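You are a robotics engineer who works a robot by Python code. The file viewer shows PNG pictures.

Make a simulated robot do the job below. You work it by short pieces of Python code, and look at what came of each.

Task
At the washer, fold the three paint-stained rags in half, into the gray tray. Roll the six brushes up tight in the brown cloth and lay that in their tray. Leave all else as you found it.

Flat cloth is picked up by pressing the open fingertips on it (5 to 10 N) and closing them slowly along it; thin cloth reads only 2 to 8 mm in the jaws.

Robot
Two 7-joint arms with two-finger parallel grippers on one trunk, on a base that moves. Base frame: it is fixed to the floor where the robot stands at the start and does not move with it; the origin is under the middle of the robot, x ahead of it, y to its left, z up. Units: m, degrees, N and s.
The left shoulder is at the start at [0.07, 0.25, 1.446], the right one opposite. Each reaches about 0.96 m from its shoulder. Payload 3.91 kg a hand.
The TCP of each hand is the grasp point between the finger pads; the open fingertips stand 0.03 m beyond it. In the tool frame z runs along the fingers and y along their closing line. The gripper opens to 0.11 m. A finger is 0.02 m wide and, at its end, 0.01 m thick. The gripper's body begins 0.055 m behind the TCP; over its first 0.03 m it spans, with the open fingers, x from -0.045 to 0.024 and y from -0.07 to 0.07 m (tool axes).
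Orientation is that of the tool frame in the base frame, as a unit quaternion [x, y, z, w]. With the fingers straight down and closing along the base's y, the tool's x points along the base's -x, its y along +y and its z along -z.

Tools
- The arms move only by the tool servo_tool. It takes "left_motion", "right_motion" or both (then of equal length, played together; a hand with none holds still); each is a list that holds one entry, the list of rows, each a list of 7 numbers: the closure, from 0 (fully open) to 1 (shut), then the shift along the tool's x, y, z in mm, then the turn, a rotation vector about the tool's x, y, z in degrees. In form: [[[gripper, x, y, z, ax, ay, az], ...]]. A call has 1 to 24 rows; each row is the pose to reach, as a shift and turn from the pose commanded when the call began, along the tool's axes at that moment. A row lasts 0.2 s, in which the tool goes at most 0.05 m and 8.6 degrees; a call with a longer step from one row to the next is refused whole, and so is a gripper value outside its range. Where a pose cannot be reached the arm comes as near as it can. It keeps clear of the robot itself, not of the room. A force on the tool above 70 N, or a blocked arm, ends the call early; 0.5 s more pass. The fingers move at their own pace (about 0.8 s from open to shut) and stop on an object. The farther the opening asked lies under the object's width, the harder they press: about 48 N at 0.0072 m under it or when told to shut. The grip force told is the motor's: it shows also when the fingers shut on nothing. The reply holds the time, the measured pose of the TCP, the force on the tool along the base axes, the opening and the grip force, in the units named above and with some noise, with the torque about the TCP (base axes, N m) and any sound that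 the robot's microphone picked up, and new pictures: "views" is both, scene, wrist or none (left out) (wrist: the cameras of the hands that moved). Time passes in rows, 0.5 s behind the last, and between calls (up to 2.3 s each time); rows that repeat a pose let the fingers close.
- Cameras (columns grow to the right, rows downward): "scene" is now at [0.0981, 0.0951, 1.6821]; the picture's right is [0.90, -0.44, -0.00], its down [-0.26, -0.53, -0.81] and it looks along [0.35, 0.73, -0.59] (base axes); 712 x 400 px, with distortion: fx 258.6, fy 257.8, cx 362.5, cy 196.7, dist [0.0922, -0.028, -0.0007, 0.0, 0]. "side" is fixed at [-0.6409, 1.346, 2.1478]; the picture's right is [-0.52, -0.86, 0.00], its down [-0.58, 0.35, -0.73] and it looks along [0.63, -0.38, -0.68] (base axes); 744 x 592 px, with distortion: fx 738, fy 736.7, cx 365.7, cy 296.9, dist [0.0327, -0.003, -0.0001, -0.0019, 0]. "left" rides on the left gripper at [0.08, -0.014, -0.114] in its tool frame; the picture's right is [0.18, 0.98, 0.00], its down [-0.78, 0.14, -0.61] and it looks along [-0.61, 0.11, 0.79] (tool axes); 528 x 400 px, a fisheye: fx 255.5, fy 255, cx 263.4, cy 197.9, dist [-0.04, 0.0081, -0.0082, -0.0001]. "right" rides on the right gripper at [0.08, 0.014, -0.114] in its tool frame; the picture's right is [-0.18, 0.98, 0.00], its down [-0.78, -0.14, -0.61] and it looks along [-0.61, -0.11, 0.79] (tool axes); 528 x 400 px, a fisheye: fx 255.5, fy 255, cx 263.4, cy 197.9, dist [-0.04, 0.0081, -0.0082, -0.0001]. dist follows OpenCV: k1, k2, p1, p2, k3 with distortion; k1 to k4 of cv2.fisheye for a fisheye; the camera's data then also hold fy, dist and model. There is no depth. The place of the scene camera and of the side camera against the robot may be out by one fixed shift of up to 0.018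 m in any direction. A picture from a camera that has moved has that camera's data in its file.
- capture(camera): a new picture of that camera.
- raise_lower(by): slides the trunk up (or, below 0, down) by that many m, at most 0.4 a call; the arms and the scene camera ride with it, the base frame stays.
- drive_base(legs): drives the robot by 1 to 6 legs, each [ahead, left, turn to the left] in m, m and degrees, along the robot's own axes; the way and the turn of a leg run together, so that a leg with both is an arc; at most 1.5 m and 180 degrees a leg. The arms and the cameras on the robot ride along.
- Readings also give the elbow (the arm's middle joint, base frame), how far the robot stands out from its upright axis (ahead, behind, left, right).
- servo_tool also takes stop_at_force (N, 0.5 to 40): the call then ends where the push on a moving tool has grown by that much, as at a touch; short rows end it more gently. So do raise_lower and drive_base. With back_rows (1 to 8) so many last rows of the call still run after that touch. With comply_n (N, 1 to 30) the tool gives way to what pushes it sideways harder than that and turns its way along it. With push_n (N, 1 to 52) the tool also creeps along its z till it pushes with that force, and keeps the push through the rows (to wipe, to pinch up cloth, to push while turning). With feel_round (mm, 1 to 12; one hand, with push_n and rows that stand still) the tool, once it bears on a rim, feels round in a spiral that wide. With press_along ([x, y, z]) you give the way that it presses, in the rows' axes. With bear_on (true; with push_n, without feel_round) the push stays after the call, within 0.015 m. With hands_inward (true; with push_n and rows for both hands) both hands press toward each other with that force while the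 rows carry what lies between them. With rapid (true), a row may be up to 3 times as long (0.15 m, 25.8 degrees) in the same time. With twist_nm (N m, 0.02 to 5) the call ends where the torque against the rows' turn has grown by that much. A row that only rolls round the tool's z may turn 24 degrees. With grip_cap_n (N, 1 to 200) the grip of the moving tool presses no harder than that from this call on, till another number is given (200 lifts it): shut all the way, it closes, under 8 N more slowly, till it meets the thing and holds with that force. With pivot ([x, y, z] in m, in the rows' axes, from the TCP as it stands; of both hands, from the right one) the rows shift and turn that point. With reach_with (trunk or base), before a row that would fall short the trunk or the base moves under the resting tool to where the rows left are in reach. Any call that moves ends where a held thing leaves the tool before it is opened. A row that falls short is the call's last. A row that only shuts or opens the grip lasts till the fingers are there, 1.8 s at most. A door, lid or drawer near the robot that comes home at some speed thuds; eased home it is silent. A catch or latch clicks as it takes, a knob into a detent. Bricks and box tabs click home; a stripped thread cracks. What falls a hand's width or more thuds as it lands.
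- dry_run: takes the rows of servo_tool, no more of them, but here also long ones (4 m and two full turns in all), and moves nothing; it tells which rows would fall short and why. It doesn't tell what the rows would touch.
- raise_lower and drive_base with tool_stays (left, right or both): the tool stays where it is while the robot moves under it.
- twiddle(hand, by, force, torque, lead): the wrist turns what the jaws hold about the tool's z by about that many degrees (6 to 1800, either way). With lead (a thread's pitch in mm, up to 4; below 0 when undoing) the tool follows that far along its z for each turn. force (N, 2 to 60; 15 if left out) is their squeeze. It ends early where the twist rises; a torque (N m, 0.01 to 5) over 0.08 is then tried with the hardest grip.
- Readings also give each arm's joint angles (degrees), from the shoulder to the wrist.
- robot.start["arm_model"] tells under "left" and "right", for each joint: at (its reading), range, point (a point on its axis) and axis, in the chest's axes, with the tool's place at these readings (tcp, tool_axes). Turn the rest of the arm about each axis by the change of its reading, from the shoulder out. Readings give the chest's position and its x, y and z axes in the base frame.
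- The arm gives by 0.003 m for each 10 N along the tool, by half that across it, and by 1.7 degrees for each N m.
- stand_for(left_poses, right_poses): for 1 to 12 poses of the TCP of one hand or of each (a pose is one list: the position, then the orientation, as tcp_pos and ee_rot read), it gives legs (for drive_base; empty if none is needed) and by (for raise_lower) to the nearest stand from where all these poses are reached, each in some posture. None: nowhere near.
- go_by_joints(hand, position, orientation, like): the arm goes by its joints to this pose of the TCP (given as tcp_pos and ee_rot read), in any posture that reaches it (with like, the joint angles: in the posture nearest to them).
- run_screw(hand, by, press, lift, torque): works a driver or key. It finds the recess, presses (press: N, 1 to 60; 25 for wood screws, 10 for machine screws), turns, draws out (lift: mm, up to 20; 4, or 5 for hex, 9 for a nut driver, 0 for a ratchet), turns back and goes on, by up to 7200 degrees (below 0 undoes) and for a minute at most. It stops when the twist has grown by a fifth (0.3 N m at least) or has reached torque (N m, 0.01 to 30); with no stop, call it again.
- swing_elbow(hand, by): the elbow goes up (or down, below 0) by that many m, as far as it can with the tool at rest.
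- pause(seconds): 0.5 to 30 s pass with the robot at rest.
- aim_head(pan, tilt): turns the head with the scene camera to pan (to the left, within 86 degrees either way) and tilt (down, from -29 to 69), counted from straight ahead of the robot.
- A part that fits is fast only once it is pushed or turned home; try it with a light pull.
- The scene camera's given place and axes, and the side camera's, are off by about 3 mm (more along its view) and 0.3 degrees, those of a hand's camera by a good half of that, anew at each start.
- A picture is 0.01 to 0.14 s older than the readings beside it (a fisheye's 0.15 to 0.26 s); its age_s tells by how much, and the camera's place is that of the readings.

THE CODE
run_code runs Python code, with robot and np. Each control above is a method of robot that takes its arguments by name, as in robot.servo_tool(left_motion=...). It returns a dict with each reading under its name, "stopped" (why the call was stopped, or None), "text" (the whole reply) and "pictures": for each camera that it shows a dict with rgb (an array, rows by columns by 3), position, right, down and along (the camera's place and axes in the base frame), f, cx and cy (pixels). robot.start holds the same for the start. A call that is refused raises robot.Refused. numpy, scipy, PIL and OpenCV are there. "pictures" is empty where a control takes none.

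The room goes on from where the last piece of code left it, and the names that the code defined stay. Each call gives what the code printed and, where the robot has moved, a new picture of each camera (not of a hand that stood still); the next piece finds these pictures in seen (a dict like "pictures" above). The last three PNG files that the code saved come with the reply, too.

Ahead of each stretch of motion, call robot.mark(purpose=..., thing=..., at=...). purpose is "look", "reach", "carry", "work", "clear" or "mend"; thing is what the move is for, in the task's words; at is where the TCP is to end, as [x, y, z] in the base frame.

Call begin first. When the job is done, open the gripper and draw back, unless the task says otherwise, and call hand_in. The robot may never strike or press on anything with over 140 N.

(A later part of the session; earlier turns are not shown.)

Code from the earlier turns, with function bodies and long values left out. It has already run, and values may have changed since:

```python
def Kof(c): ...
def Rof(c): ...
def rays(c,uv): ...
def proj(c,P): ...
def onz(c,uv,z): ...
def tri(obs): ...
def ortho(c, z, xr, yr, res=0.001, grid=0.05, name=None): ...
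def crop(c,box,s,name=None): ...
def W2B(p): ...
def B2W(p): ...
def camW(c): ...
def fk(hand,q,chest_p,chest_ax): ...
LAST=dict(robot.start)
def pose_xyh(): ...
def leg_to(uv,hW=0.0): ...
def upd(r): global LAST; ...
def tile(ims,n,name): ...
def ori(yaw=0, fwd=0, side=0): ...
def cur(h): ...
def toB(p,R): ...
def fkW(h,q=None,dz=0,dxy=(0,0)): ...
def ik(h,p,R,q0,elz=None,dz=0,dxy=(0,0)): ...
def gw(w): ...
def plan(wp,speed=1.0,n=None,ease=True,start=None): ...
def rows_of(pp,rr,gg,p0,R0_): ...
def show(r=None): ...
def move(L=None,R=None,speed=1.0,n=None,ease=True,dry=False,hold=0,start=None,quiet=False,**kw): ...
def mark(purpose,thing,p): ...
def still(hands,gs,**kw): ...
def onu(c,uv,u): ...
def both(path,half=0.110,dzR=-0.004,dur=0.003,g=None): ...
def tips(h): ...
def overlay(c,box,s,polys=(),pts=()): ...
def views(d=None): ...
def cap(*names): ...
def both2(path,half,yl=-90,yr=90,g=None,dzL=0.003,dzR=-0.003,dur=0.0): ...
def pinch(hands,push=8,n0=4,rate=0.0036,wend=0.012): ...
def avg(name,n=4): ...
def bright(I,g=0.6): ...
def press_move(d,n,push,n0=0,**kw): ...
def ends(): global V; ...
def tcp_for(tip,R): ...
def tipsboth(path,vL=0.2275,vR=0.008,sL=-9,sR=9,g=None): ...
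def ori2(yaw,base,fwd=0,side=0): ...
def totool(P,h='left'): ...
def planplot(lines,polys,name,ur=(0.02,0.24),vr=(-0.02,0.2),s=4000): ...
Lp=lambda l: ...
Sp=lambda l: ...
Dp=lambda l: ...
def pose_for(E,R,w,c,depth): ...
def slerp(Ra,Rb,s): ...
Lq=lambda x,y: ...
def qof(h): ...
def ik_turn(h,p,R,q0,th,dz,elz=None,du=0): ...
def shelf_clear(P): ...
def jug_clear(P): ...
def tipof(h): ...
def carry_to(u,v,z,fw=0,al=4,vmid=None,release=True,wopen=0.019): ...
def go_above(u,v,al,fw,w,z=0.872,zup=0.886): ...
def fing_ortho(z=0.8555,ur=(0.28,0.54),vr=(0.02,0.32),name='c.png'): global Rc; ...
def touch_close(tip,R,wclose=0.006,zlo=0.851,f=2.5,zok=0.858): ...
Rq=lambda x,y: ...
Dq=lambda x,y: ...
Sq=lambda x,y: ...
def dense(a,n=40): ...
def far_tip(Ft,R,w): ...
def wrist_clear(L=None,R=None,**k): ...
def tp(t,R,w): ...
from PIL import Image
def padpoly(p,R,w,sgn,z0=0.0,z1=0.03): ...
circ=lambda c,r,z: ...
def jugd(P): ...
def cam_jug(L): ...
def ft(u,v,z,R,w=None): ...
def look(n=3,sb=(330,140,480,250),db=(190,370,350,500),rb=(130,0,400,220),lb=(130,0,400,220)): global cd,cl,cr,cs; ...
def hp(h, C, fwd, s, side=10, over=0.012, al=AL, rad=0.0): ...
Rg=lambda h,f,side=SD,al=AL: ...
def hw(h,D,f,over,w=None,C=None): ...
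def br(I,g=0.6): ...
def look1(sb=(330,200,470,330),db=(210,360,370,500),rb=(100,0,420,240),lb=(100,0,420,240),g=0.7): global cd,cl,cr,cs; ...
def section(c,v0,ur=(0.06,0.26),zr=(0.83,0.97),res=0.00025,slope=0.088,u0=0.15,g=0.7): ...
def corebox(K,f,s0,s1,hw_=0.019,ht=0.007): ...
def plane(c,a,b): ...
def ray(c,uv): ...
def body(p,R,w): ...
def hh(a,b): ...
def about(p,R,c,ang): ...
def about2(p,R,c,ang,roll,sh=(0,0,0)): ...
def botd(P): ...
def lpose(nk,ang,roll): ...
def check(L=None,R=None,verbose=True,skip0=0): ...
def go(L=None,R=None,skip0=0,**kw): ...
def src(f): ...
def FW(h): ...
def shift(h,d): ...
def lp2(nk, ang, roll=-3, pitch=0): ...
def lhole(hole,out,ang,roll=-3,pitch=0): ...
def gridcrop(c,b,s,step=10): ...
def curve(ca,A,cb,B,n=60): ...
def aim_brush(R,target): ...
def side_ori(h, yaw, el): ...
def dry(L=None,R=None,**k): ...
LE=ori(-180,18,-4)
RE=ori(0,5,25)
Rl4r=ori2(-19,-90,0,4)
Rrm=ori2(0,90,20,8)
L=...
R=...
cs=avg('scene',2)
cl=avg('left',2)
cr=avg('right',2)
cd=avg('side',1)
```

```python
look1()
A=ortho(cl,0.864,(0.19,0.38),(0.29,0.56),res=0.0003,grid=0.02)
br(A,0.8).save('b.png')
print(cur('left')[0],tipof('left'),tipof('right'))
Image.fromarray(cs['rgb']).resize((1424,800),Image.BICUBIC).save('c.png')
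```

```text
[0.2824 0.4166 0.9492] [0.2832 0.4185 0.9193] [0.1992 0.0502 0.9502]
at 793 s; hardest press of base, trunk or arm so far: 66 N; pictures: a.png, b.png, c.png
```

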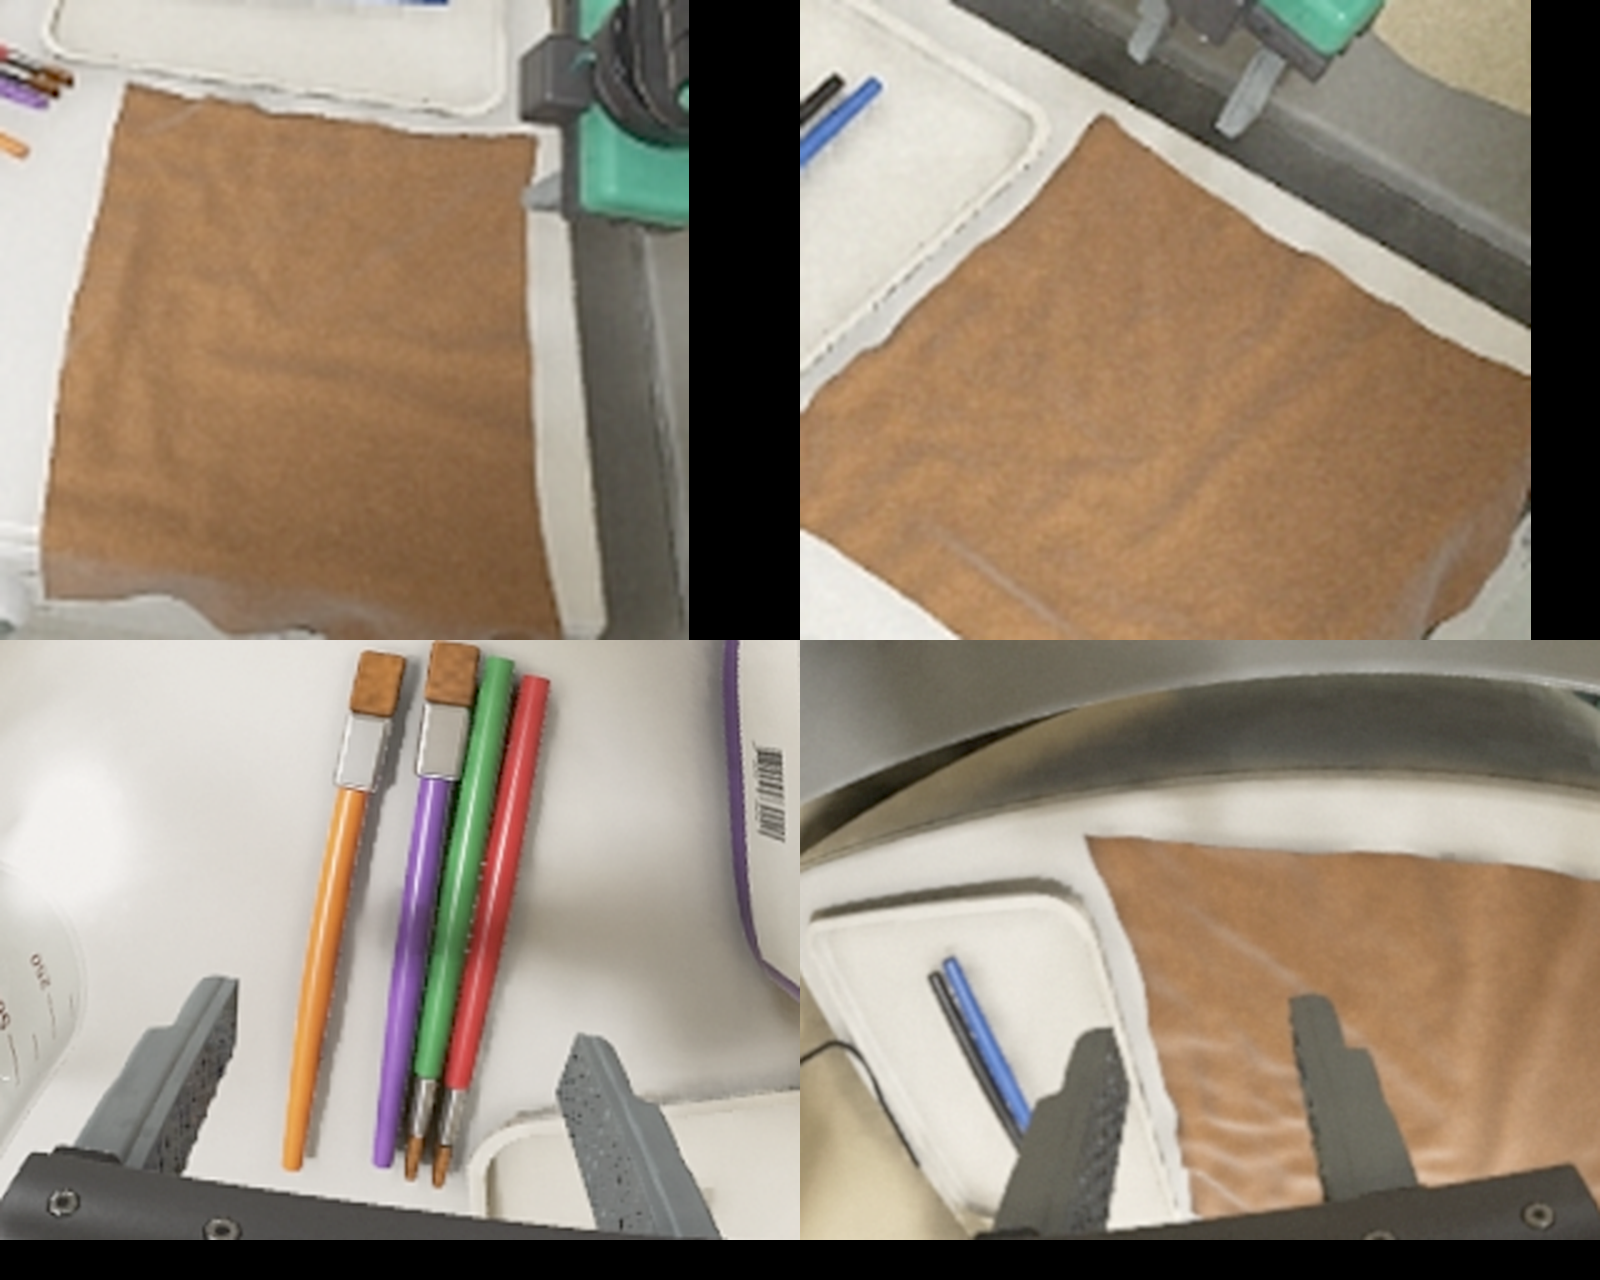

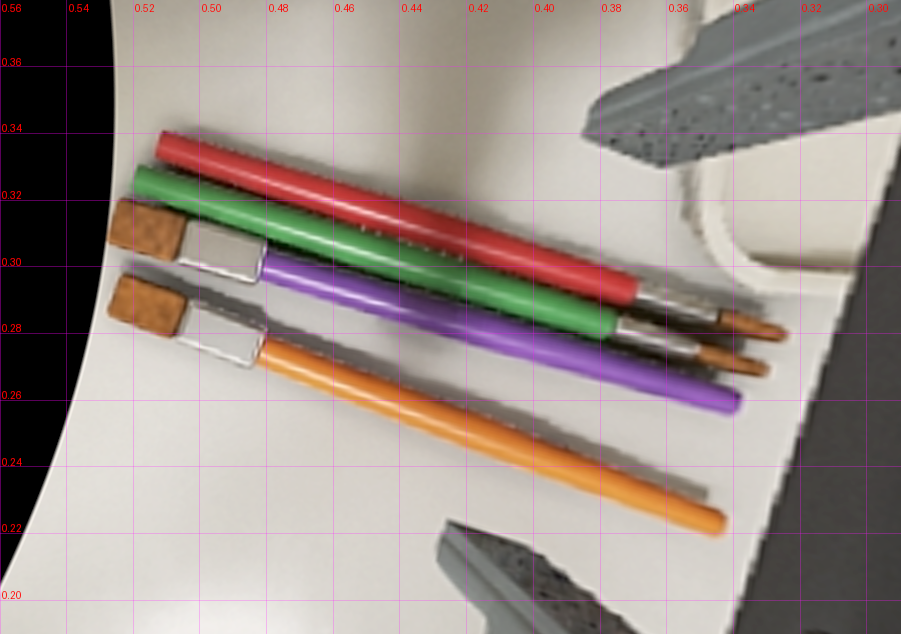

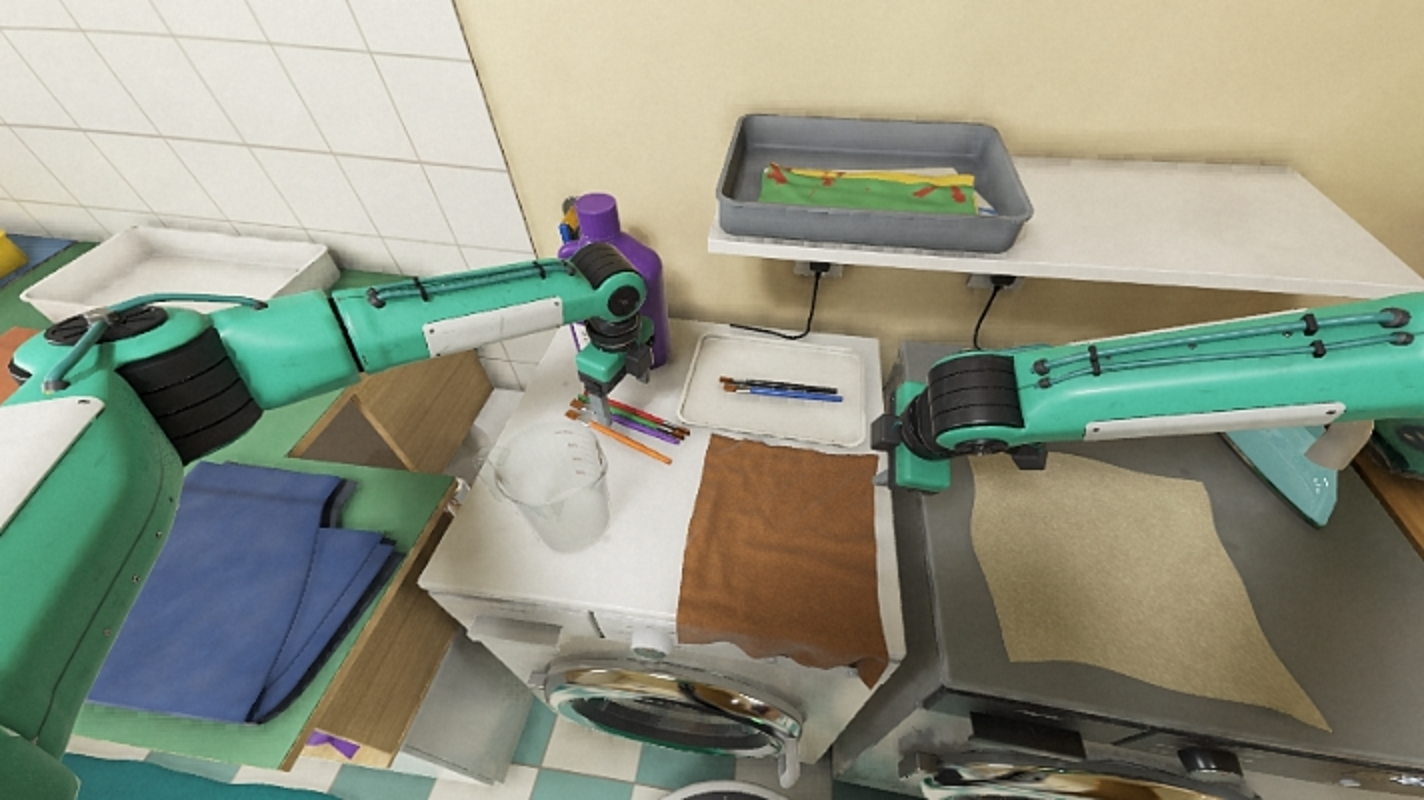

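```python
Rl4=ori2(-17.5,-90,0,4)
mark('reach','brushes',(0.284,0.4265,0.886))
r=go(L=[ft(0.2838,0.4255,0.885,Rl4,0.085),ft(0.2839,0.4265,0.8565,Rl4,0.085)],speed=0.7,stop_at_force=8)
r=still(['left'],[gw(0.07),gw(0.06),gw(0.054),gw(0.05),gw(0.046),gw(0.04),1,1,1],grip_cap_n=18)
look1(sb=(270,170,390,270),db=(100,400,260,540))
```

```text
{'left': {'shelf': 0.132, 'jug': 0.036, 'bottle': 0.043, 'armjug': 0.105}} hands 0.296 OK
L [0.2836 0.4235 0.8869] z [ 0.02  0.07 -1.  ] y [ 0.95 -0.3  -0.  ] F [-0.  -0.3 -0.3] w 0.0858 gf 0.0 q [ 73  27 -94  75  74 -76 -64] el [-0.    0.64  1.18]
R [0.1892 0.0463 0.9781] z [ 0.34  0.14 -0.93] y [-0.94 -0.   -0.34] F [ 0.1 -0.6 -0.2] w 0.0432 gf 0.0 q [  99   46 -123  122   57  -56    5] el [ 0.07 -0.31  1.32]
t 795.9 chest z 1.29 stopped None ["left joints allow a turn about the tool's z of: [100.0, -280.0]", 'hardest press of base, trunk or arm so far: 66 N', 'stops so far: 2']
L [0.2838 0.4234 0.8871] z [ 0.02  0.07 -1.  ] y [ 0.95 -0.3  -0.01] F [ 0.1 -0.3 -0.4] w 0.0493 gf 14.5 q [ 73  27 -94  75  74 -76 -64] el [-0.    0.63  1.18]
R [0.1891 0.0463 0.978 ] z [ 0.34  0.14 -0.93] y [-0.94 -0.   -0.34] F [-0.2 -0.5 -0.4] w 0.0432 gf 0.0 q [  99   46 -123  122   57  -56    5] el [ 0.07 -0.31  1.32]
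t 809.1 chest z 1.29 stopped None ["left joints allow a turn about the tool's z of: [100.0, -280.0]", 'hardest press of base, trunk or arm so far: 66 N', 'stops so far: 2']
at 810 s; hardest press of base, trunk or arm so far: 66 N; pictures: scene, left, side, a.png
```

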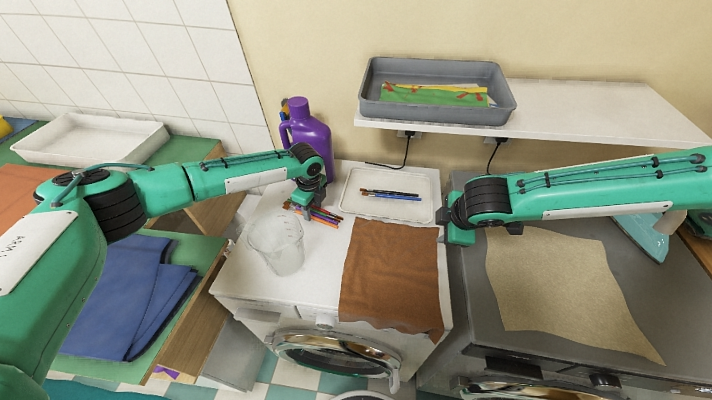

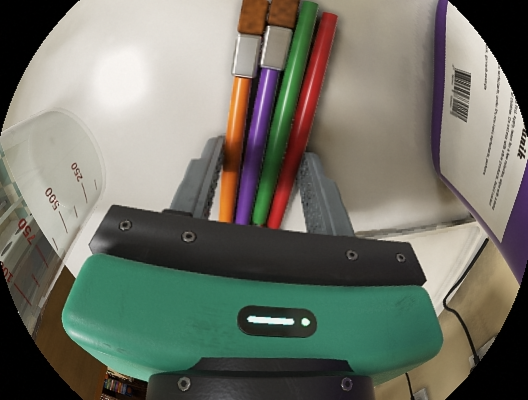

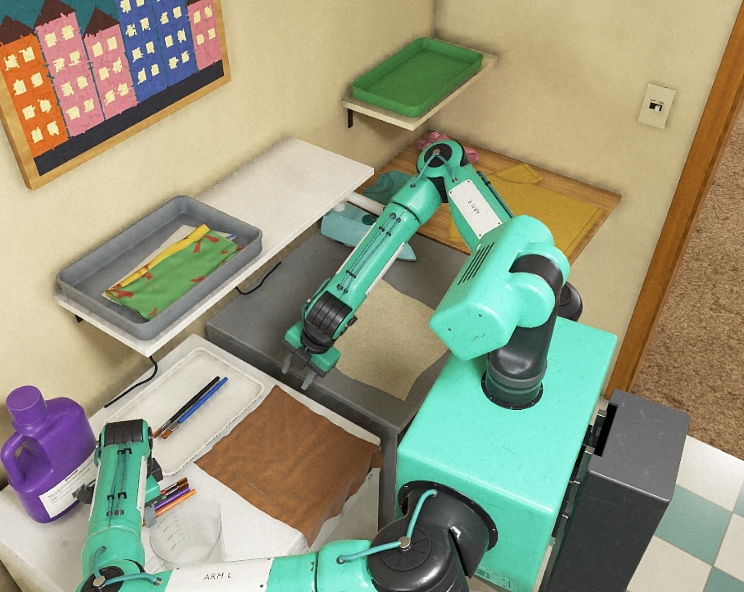

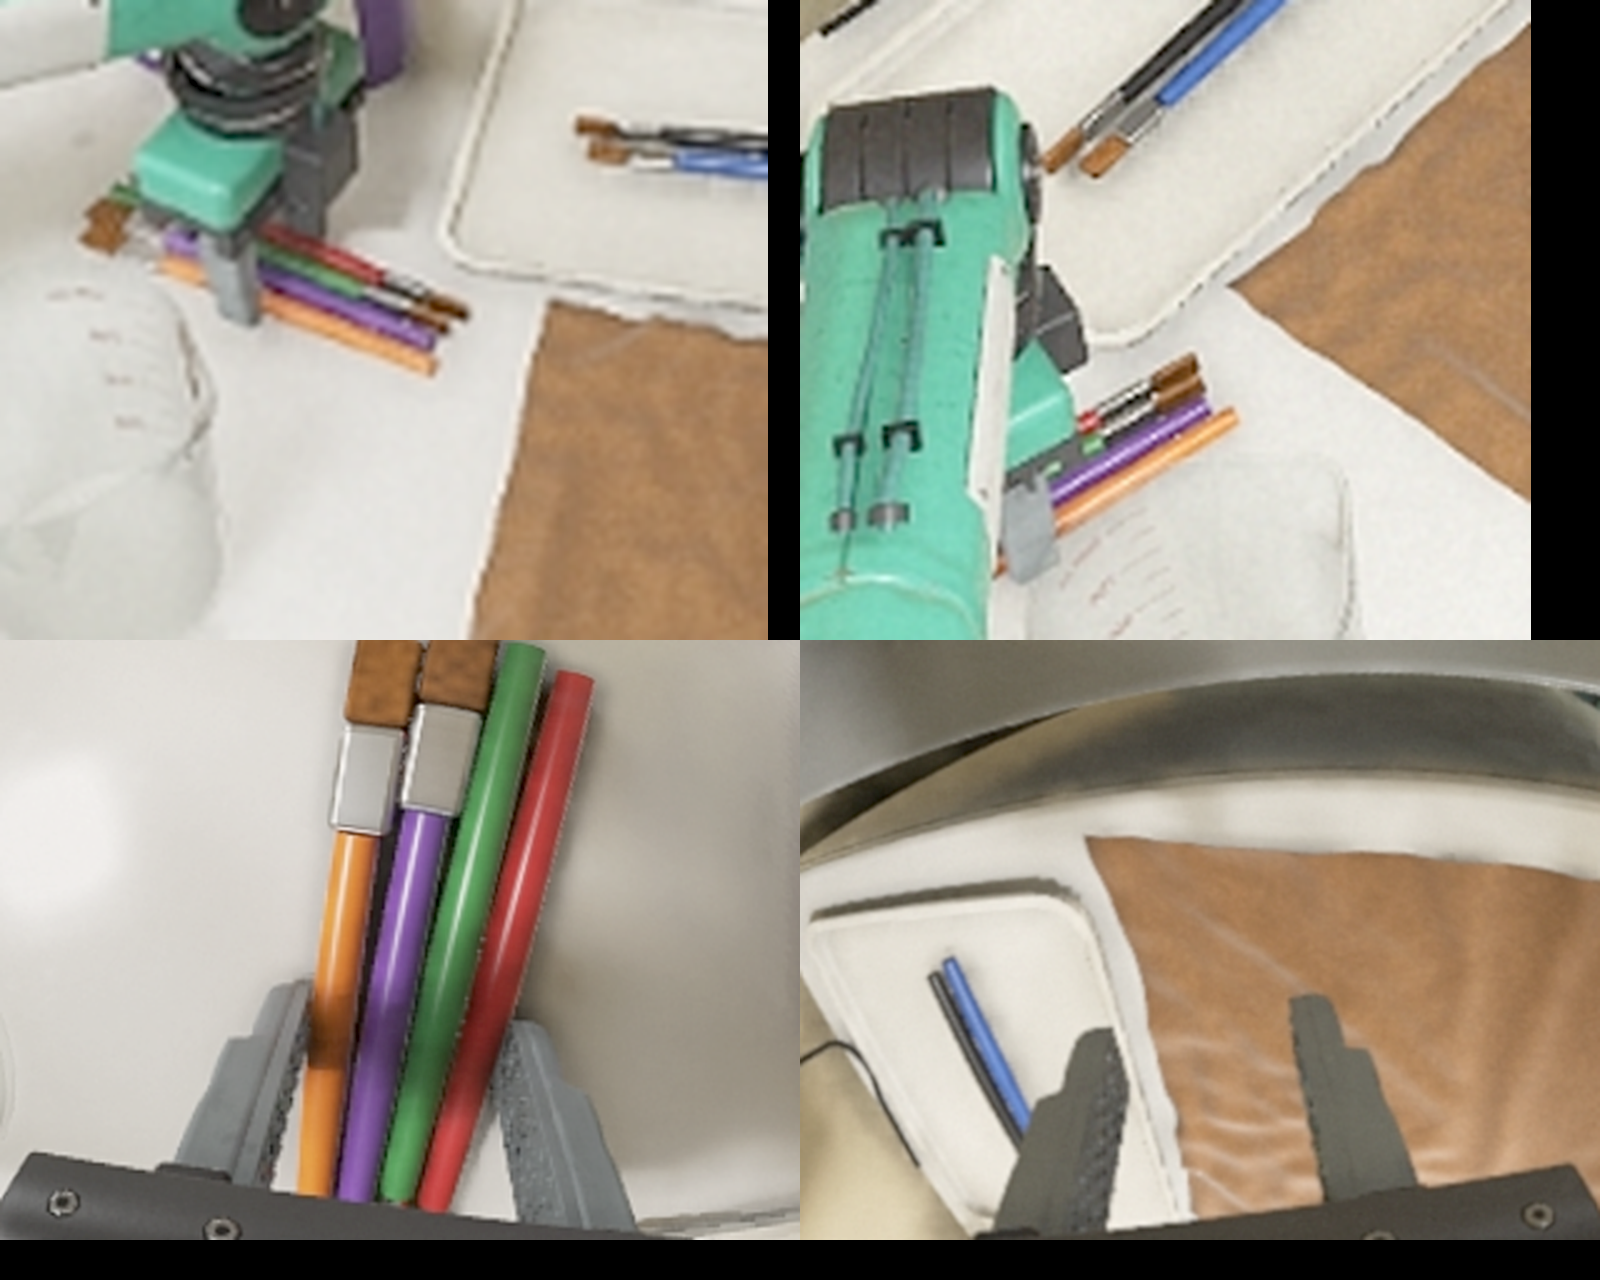

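```python
ims=[br(ortho(c,0.864,(0.28,0.46),(0.03,0.34),res=0.00035,grid=0.02),0.8) for c in (cs,cd,cr)]
tile(ims,2,'a.png')
Rl0=ori2(0,-90,0,6)
Lp=[ft(0.2835,0.423,0.872,Rl4),ft(0.262,0.33,0.88,ori2(-10,-90,0,5)),ft(0.20,0.20,0.878,ori2(-2,-90,0,6)),ft(0.18,0.167,0.868,Rl0)]
for f,s in ((22,8),(25,12),(30,15)):
    Rr=ori2(-2,90,f,s)
    Rp=[ft(0.22,0.06,0.945,ori2(0,90,20,8),0.043),ft(0.30,0.12,0.925,Rr,0.043),ft(0.36,0.17,0.905,Rr,0.043),ft(0.378,0.185,0.89,Rr,0.043)]
    print(f,s); check(Lp,Rp)
```

```text
22 8
{'left': {'shelf': 0.088, 'jug': 0.037, 'bottle': 0.044, 'armjug': 0.112}, 'right': {'shelf': 0.066, 'jug': 0.213, 'bottle': 0.169, 'armjug': 0.277}} hands 0.006 NOT OK
25 12
{'left': {'shelf': 0.089, 'jug': 0.037, 'bottle': 0.044, 'armjug': 0.112}, 'right': {'shelf': 0.077, 'jug': 0.217, 'bottle': 0.176, 'armjug': 0.284}} hands 0.004 NOT OK
30 15
{'left': {'shelf': 0.089, 'jug': 0.037, 'bottle': 0.044, 'armjug': 0.112}, 'right': {'shelf': 0.091, 'jug': 0.219, 'bottle': 0.183, 'armjug': 0.283}} hands 0.004 NOT OK
at 810 s; hardest press of base, trunk or arm so far: 66 N; pictures: a.png
```

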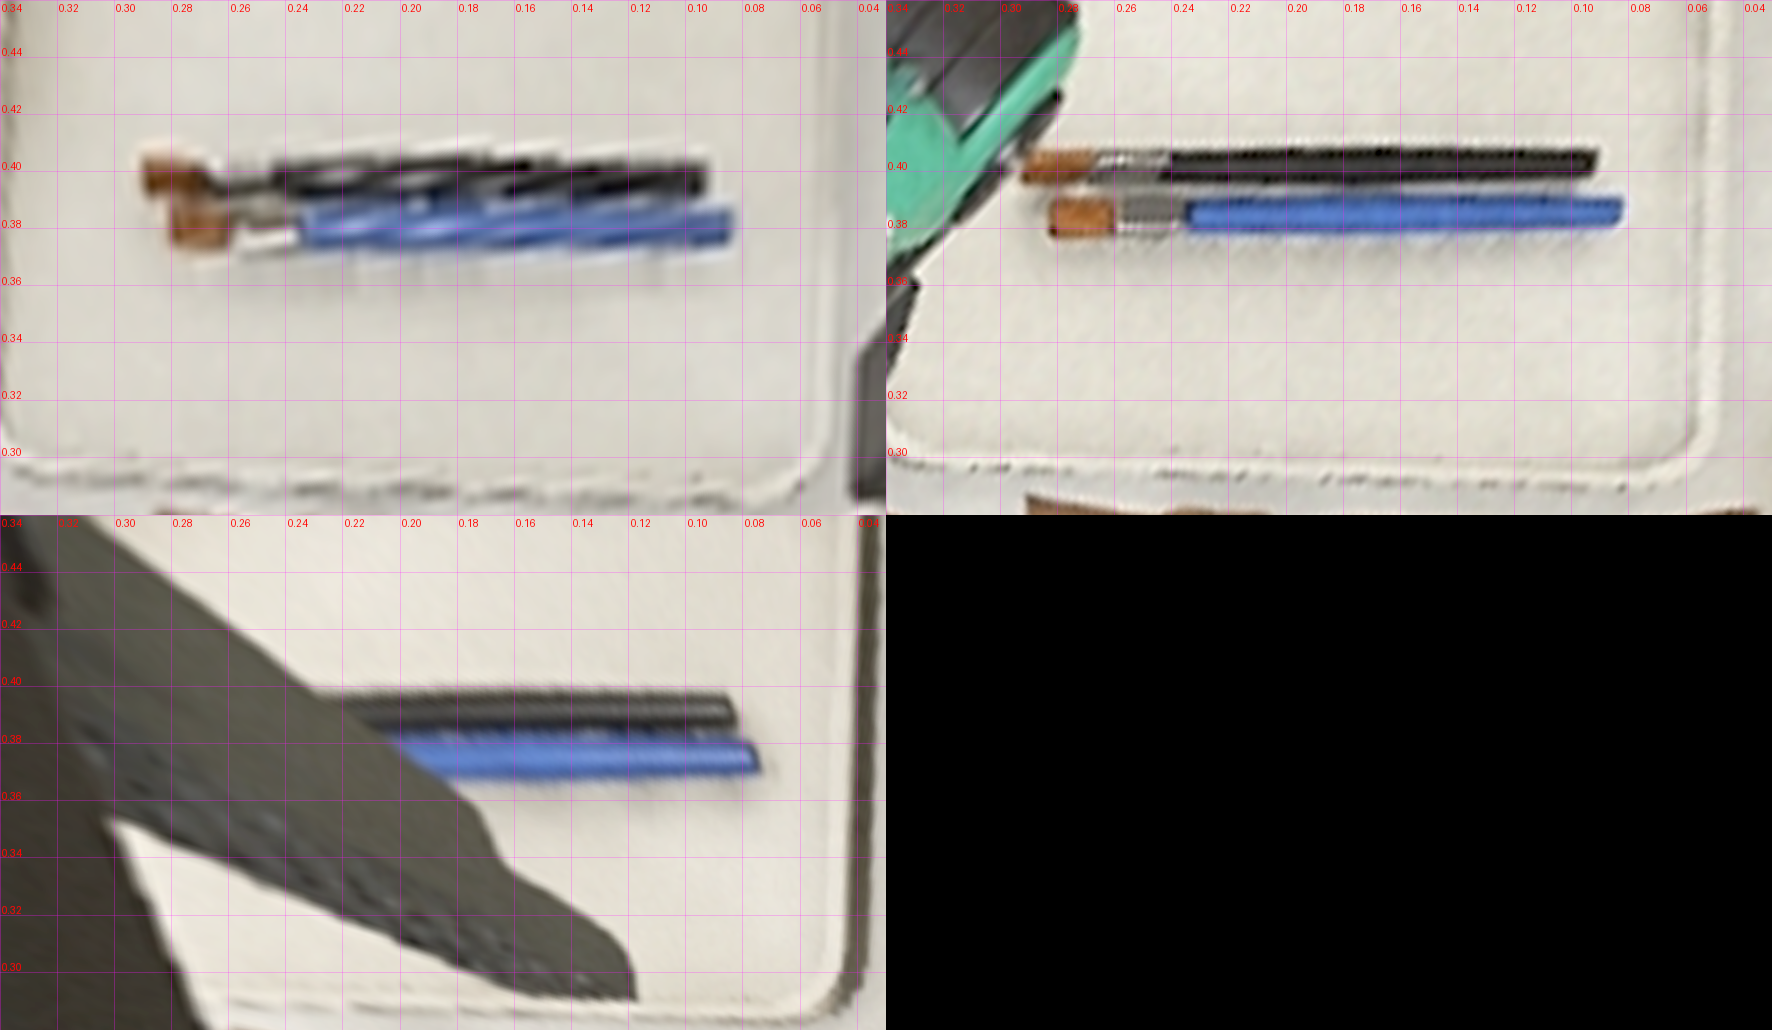

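```python
Rl0=ori2(-0.5,-90,0,4)
Lp=[ft(0.2835,0.423,0.872,Rl4),ft(0.262,0.33,0.88,ori2(-10,-90,0,4)),ft(0.20,0.20,0.878,ori2(-2,-90,0,4)),ft(0.18,0.167,0.868,Rl0)]
print(check(Lp))
mark('carry','brushes',(0.18,0.165,0.888))
r=go(L=Lp,speed=0.55)
look1()
br(ortho(cl,0.874,(0.10,0.31),(0.10,0.32),res=0.0003,grid=0.02),0.8).save('b.png')
tile([br(ortho(c,0.872,(0.08,0.31),(0.02,0.32),res=0.0004,grid=0.02),0.8) for c in (cs,cr)],2,'c.png')
```

```text
{'left': {'shelf': 0.089, 'jug': 0.038, 'bottle': 0.045, 'armjug': 0.112}} hands 0.03 OK
True
{'left': {'shelf': 0.089, 'jug': 0.038, 'bottle': 0.045, 'armjug': 0.112}} hands 0.03 OK
L [0.1795 0.1651 0.8977] z [ 0.01  0.07 -1.  ] y [ 1.   -0.01  0.01] F [ 0.1 -0.  -1.1] w 0.0493 gf 15.2 q [ 70   6 -95  84  69 -85 -18] el [0.05 0.49 1.15]
R [0.1892 0.0458 0.9779] z [ 0.34  0.14 -0.93] y [-0.94 -0.   -0.34] F [-0.3 -0.3 -0.3] w 0.0432 gf 0.0 q [  99   46 -123  122   57  -56    5] el [ 0.07 -0.31  1.32]
t 813.5 chest z 1.2902 stopped None ["left joints allow a turn about the tool's z of: [150.0, -220.0]", 'hardest press of base, trunk or arm so far: 66 N', 'stops so far: 2']
at 814 s; hardest press of base, trunk or arm so far: 66 N; pictures: scene, left, side, a.png, b.png, c.png
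```

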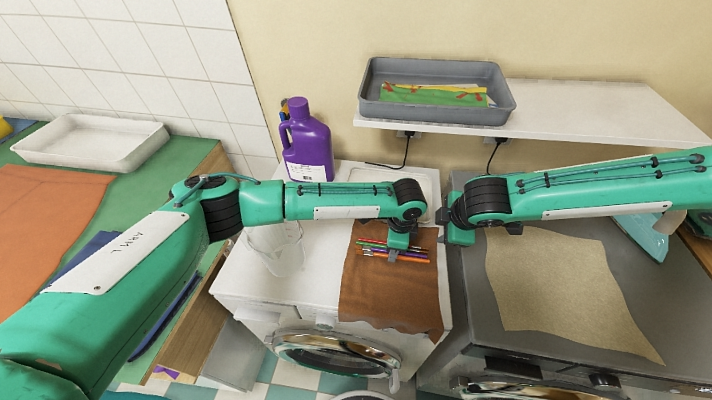

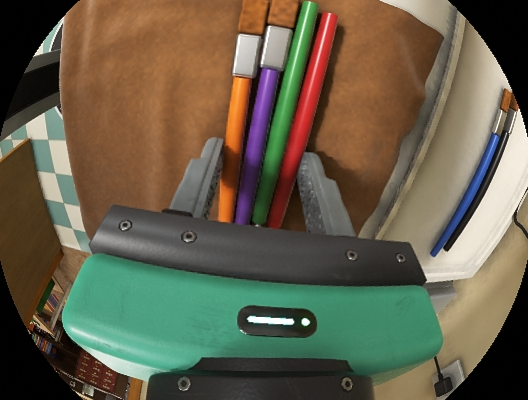

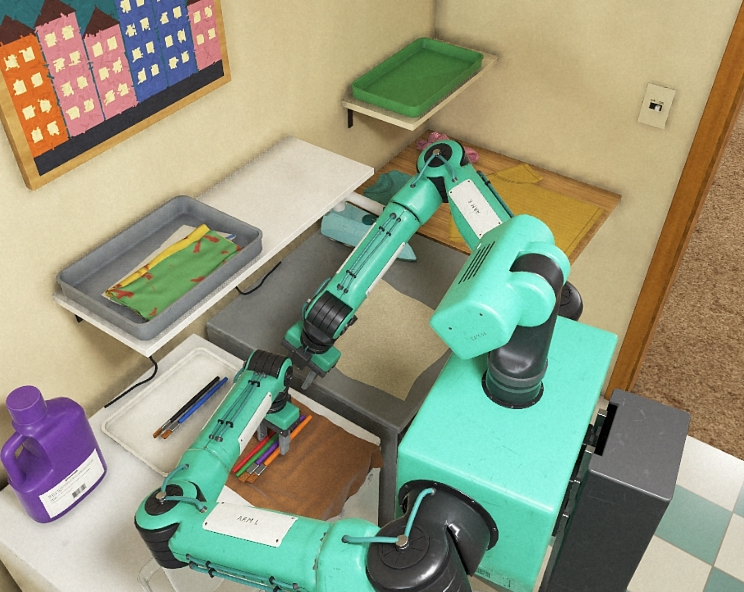

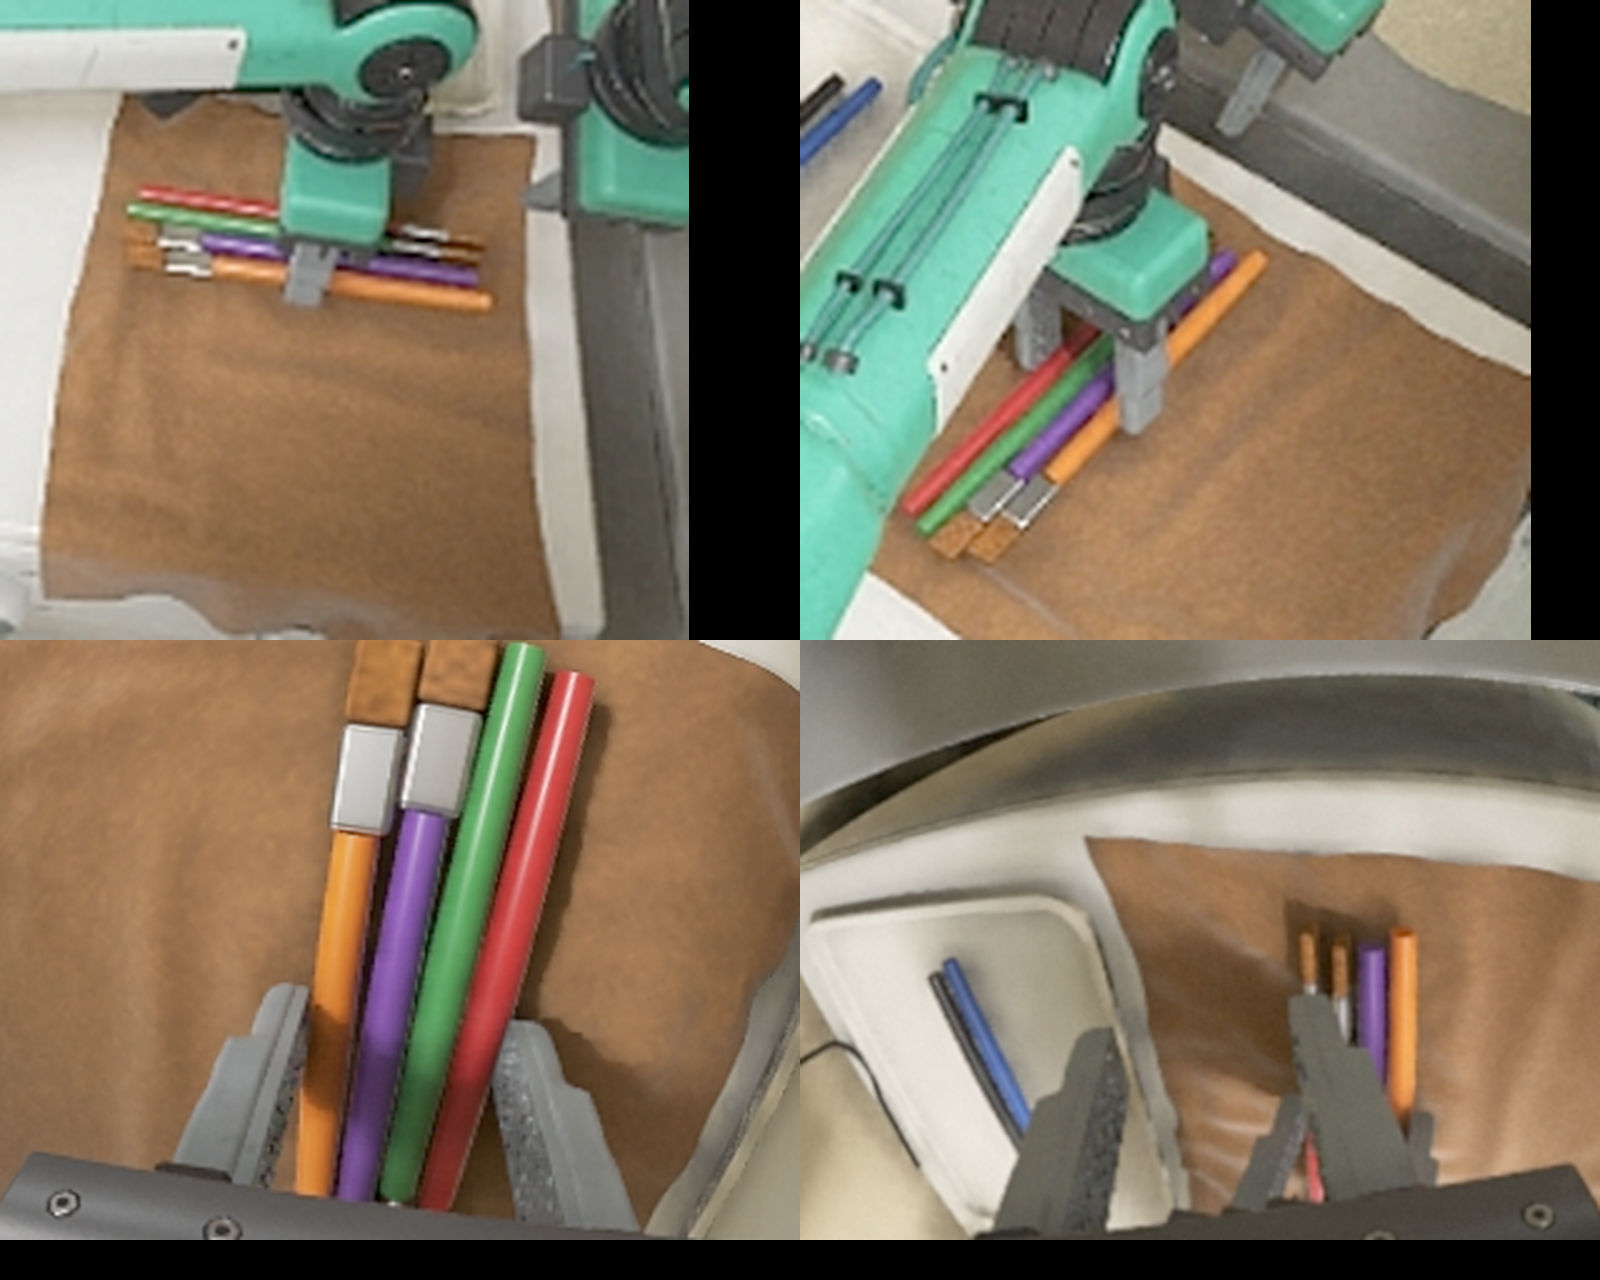

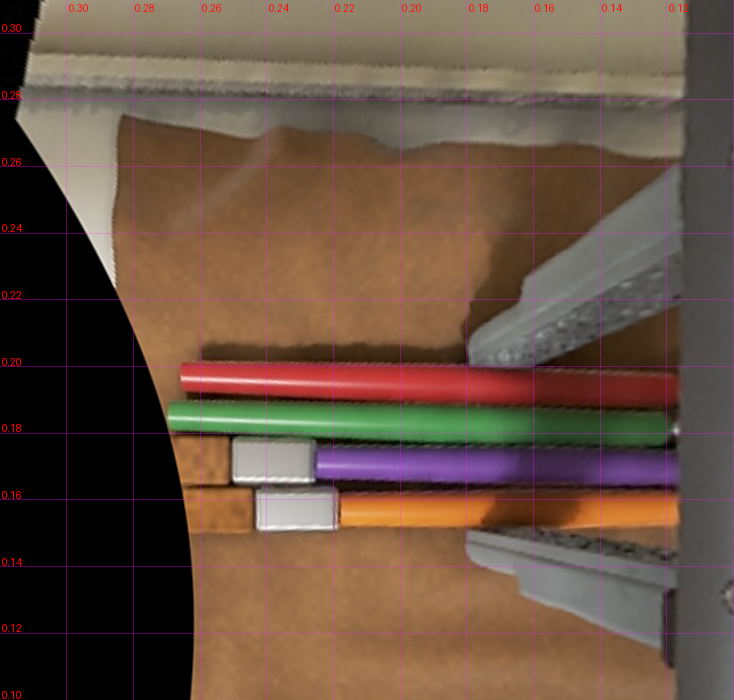

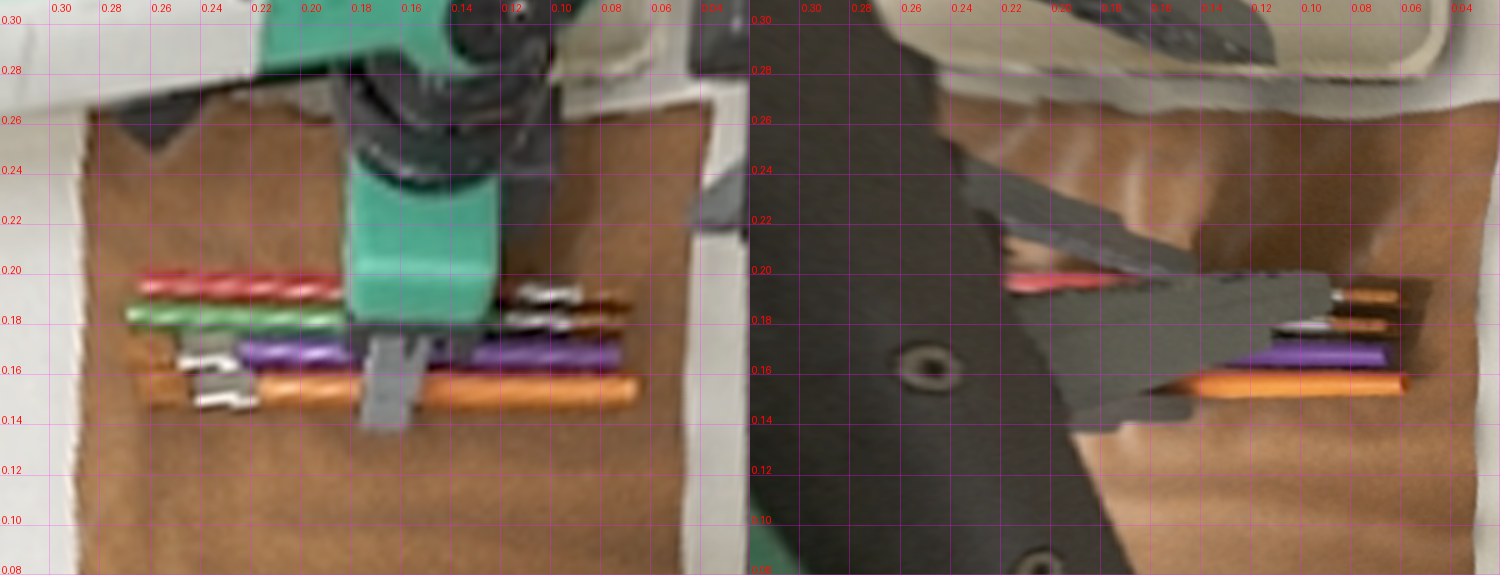

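```python
for f in (0,5,10):
    for s in (5,12,20,28):
        R2=ori2(-1,-90,f,s)
        Lp=[ft(0.18,0.166,0.885,Rl0,0.06),ft(0.28,0.18,0.895,slerp(Rl0,R2,0.7),0.05),ft(0.375,0.187,0.885,R2,0.048),ft(0.392,0.187,0.862,R2,0.048)]
        print(f,s,end=' '); check(Lp)
print(ori2(0,-90,0,20).apply([0,0,1]))
```

```text
0 5 {'left': {'shelf': 0.032, 'jug': 0.113, 'bottle': 0.097, 'armjug': 0.142}} hands 0.032 NOT OK
0 12 {'left': {'shelf': 0.036, 'jug': 0.114, 'bottle': 0.118, 'armjug': 0.142}} hands 0.031 NOT OK
0 20 {'left': {'shelf': 0.043, 'jug': 0.115, 'bottle': 0.141, 'armjug': 0.144}} hands 0.028 NOT OK
0 28 {'left': {'shelf': 0.055, 'jug': 0.116, 'bottle': 0.165, 'armjug': 0.141}} hands 0.024 NOT OK
5 5 {'left': {'shelf': 0.041, 'jug': 0.113, 'bottle': 0.097, 'armjug': 0.142}} hands 0.032 NOT OK
5 12 {'left': {'shelf': 0.043, 'jug': 0.114, 'bottle': 0.118, 'armjug': 0.139}} hands 0.031 NOT OK
5 20 {'left': {'shelf': 0.048, 'jug': 0.115, 'bottle': 0.143, 'armjug': 0.141}} hands 0.028 NOT OK
5 28 {'left': {'shelf': 0.061, 'jug': 0.116, 'bottle': 0.168, 'armjug': 0.141}} hands 0.022 NOT OK
10 5 {'left': {'shelf': 0.043, 'jug': 0.113, 'bottle': 0.097, 'armjug': 0.14}} hands 0.032 NOT OK
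10 12 {'left': {'shelf': 0.054, 'jug': 0.114, 'bottle': 0.118, 'armjug': 0.139}} hands 0.031 NOT OK
10 20 {'left': {'shelf': 0.06, 'jug': 0.116, 'bottle': 0.143, 'armjug': 0.141}} hands 0.028 NOT OK
10 28 {'left': {'shelf': 0.063, 'jug': 0.116, 'bottle': 0.17, 'armjug': 0.141}} hands 0.016 NOT OK
[-0.      0.342  -0.9397]
at 814 s; hardest press of base, trunk or arm so far: 66 N; pictures: none, as the robot has not moved
```

```python
import io,contextlib
for f in (0,5,10):
    for s in (-15,-22,-30,-38):
        R2=ori2(-1,-90,f,s)
        Lp=[ft(0.18,0.166,0.885,Rl0,0.06),ft(0.28,0.18,0.895,slerp(Rl0,R2,0.8),0.05),ft(0.375,0.187,0.885,R2,0.048),ft(0.392,0.187,0.862,R2,0.048)]
        print(f,s,end=' '); check(Lp)
        q,e,el=ik('left',Lp[-1][0],R2,LAST['left_joint angles'],1.16); print('    ',np.round(q),round(float(np.max(e)),4),np.round(el,2))
```

```text
0 -15 {'left': {'shelf': 0.046, 'jug': 0.098, 'bottle': 0.047, 'armjug': 0.137}} hands 0.033 NOT OK
     [ 70. -12. -73.  19.  78. -73. -72.] 0.0 [0.06 0.37 1.16]
0 -22 {'left': {'shelf': 0.048, 'jug': 0.09, 'bottle': 0.034, 'armjug': 0.124}} hands 0.034 NOT OK
     [ 70.  -8. -80.  22.  92. -69. -74.] 0.0 [0.06 0.39 1.16]
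0 -30 {'left': {'shelf': 0.06, 'jug': 0.08, 'bottle': 0.021, 'armjug': 0.121}} hands 0.033 NOT OK
     [ 70.  -6. -86.  23. 108. -66. -80.] 0.0 [0.06 0.41 1.16]
0 -38 {'left': {'shelf': 0.074, 'jug': 0.072, 'bottle': 0.013, 'armjug': 0.109}} hands 0.034 NOT OK
     [ 70.  -5. -93.  20. 125. -64. -88.] 0.0 [0.06 0.42 1.16]
5 -15 {'left': {'shelf': 0.043, 'jug': 0.095, 'bottle': 0.047, 'armjug': 0.131}} hands 0.033 NOT OK
     [ 71.  -5. -85.  34.  85. -66. -64.] 0.0 [0.06 0.42 1.16]
5 -22 {'left': {'shelf': 0.048, 'jug': 0.087, 'bottle': 0.034, 'armjug': 0.125}} hands 0.034 NOT OK
     [ 71.  -3. -87.  35.  95. -62. -68.] 0.0 [0.06 0.44 1.16]
5 -30 {'left': {'shelf': 0.063, 'jug': 0.078, 'bottle': 0.021, 'armjug': 0.113}} hands 0.033 NOT OK
     [ 71.  -1. -91.  34. 108. -58. -76.] 0.0 [0.06 0.45 1.16]
5 -38 {'left': {'shelf': 0.078, 'jug': 0.069, 'bottle': 0.012, 'armjug': 0.101}} hands 0.034 NOT OK
     [ 71.   0. -95.  32. 124. -56. -86.] 0.0 [0.06 0.46 1.16]
10 -15 {'left': {'shelf': 0.053, 'jug': 0.092, 'bottle': 0.047, 'armjug': 0.124}} hands 0.033 NOT OK
     [ 71.  -1. -89.  42.  83. -60. -58.] 0.0 [0.06 0.44 1.16]
10 -22 {'left': {'shelf': 0.061, 'jug': 0.083, 'bottle': 0.034, 'armjug': 0.116}} hands 0.033 NOT OK
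     [ 71.   1. -90.  43.  92. -56. -64.] 0.0 [0.06 0.46 1.16]
10 -30 {'left': {'shelf': 0.069, 'jug': 0.074, 'bottle': 0.021, 'armjug': 0.107}} hands 0.033 OK
     [ 71.   3. -93.  42. 106. -52. -73.] 0.0 [0.05 0.47 1.16]
10 -38 {'left': {'shelf': 0.081, 'jug': 0.067, 'bottle': 0.012, 'armjug': 0.096}} hands 0.033 NOT OK
     [ 71.   4. -96.  40. 122. -49. -85.] 0.0 [0.05 0.48 1.16]
at 814 s; hardest press of base, trunk or arm so far: 66 N; pictures: none, as the robot has not moved
```

```python
mark('carry','brushes',(0.18,0.164,0.89))
r=go(L=[ft(0.18,0.166,0.8598,Rl0)],speed=0.5,stop_at_force=4)
mark('clear','brushes',(0.18,0.164,0.89))
r=still(['left'],[gw(0.058)],grip_cap_n=200)
R2=ori2(-1,-90,10,-30)
Lp=[ft(0.18,0.166,0.882,Rl0,0.058),ft(0.27,0.18,0.897,slerp(Rl0,R2,0.85),0.05),ft(0.36,0.186,0.893,R2,0.048),ft(0.387,0.187,0.882,R2,0.048)]
mark('reach','brushes',tcp_for((0.392,0.187,0.863),R2))
r=go(L=Lp,speed=0.8)
look1(sb=(300,150,480,300),db=(130,340,330,500))
br(ortho(cl,0.866,(0.32,0.46),(0.10,0.32),res=0.00025,grid=0.02),0.8).save('b.png')
tile([br(ortho(c,0.865,(0.08,0.31),(0.02,0.32),res=0.0004,grid=0.02),0.8) for c in (cs,cr)],2,'c.png')
```

```text
{'left': {'shelf': 0.165, 'jug': 0.105, 'bottle': 0.222, 'armjug': 0.122}} hands 0.03 OK
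L [0.1799 0.1646 0.889 ] z [-0.    0.07 -1.  ] y [ 1.   -0.01 -0.  ] F [ 0.3 -0.1 -0.9] w 0.0493 gf 14.7 q [ 69   5 -95  83  69 -84 -19] el [0.04 0.49 1.15]
R [0.1891 0.0459 0.978 ] z [ 0.34  0.14 -0.93] y [-0.94 -0.   -0.34] F [-0.2 -0.4 -0.1] w 0.0432 gf 0.1 q [  99   46 -123  122   57  -56    5] el [ 0.07 -0.31  1.32]
t 816.1 chest z 1.2902 stopped None ["left joints allow a turn about the tool's z of: [150.0, -220.0]", 'hardest press of base, trunk or arm so far: 66 N', 'stops so far: 2']
L [0.1798 0.1641 0.8891] z [ 0.    0.07 -1.  ] y [ 1.   -0.01  0.  ] F [ 0.1 -0.5 -0.7] w 0.0583 gf 0.1 q [ 69   5 -95  83  68 -84 -18] el [0.04 0.49 1.15]
R [0.1892 0.0457 0.9779] z [ 0.34  0.14 -0.93] y [-0.94 -0.   -0.34] F [-0.3 -0.3 -0.3] w 0.0432 gf 0.0 q [  99   46 -123  122   57  -56    5] el [ 0.07 -0.31  1.32]
t 816.8 chest z 1.2902 stopped None ["left joints allow a turn about the tool's z of: [150.0, -220.0]", 'hardest press of base, trunk or arm so far: 66 N', 'stops so far: 2']
{'left': {'shelf': 0.068, 'jug': 0.067, 'bottle': 0.021, 'armjug': 0.111}} hands 0.034 OK
L [0.3835 0.203  0.9077] z [ 0.14 -0.5  -0.85] y [ 0.99 -0.02  0.17] F [ 0.3  0.1 -0.4] w 0.0493 gf 0.1 q [ 66   4 -76  48  87 -60 -68] el [0.04 0.49 1.13]
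R [0.1893 0.0461 0.9783] z [ 0.34  0.14 -0.93] y [-0.94 -0.   -0.34] F [-0.3 -0.5 -0.4] w 0.0432 gf 0.1 q [  99   46 -123  122   57  -56    5] el [ 0.07 -0.31  1.32]
t 819.6 chest z 1.2911 stopped None ["left joints allow a turn about the tool's z of: [100.0, -240.0]", 'hardest press of base, trunk or arm so far: 66 N', 'stops so far: 2']
at 820 s; hardest press of base, trunk or arm so far: 66 N; pictures: scene, left, side, a.png, b.png, c.png
```

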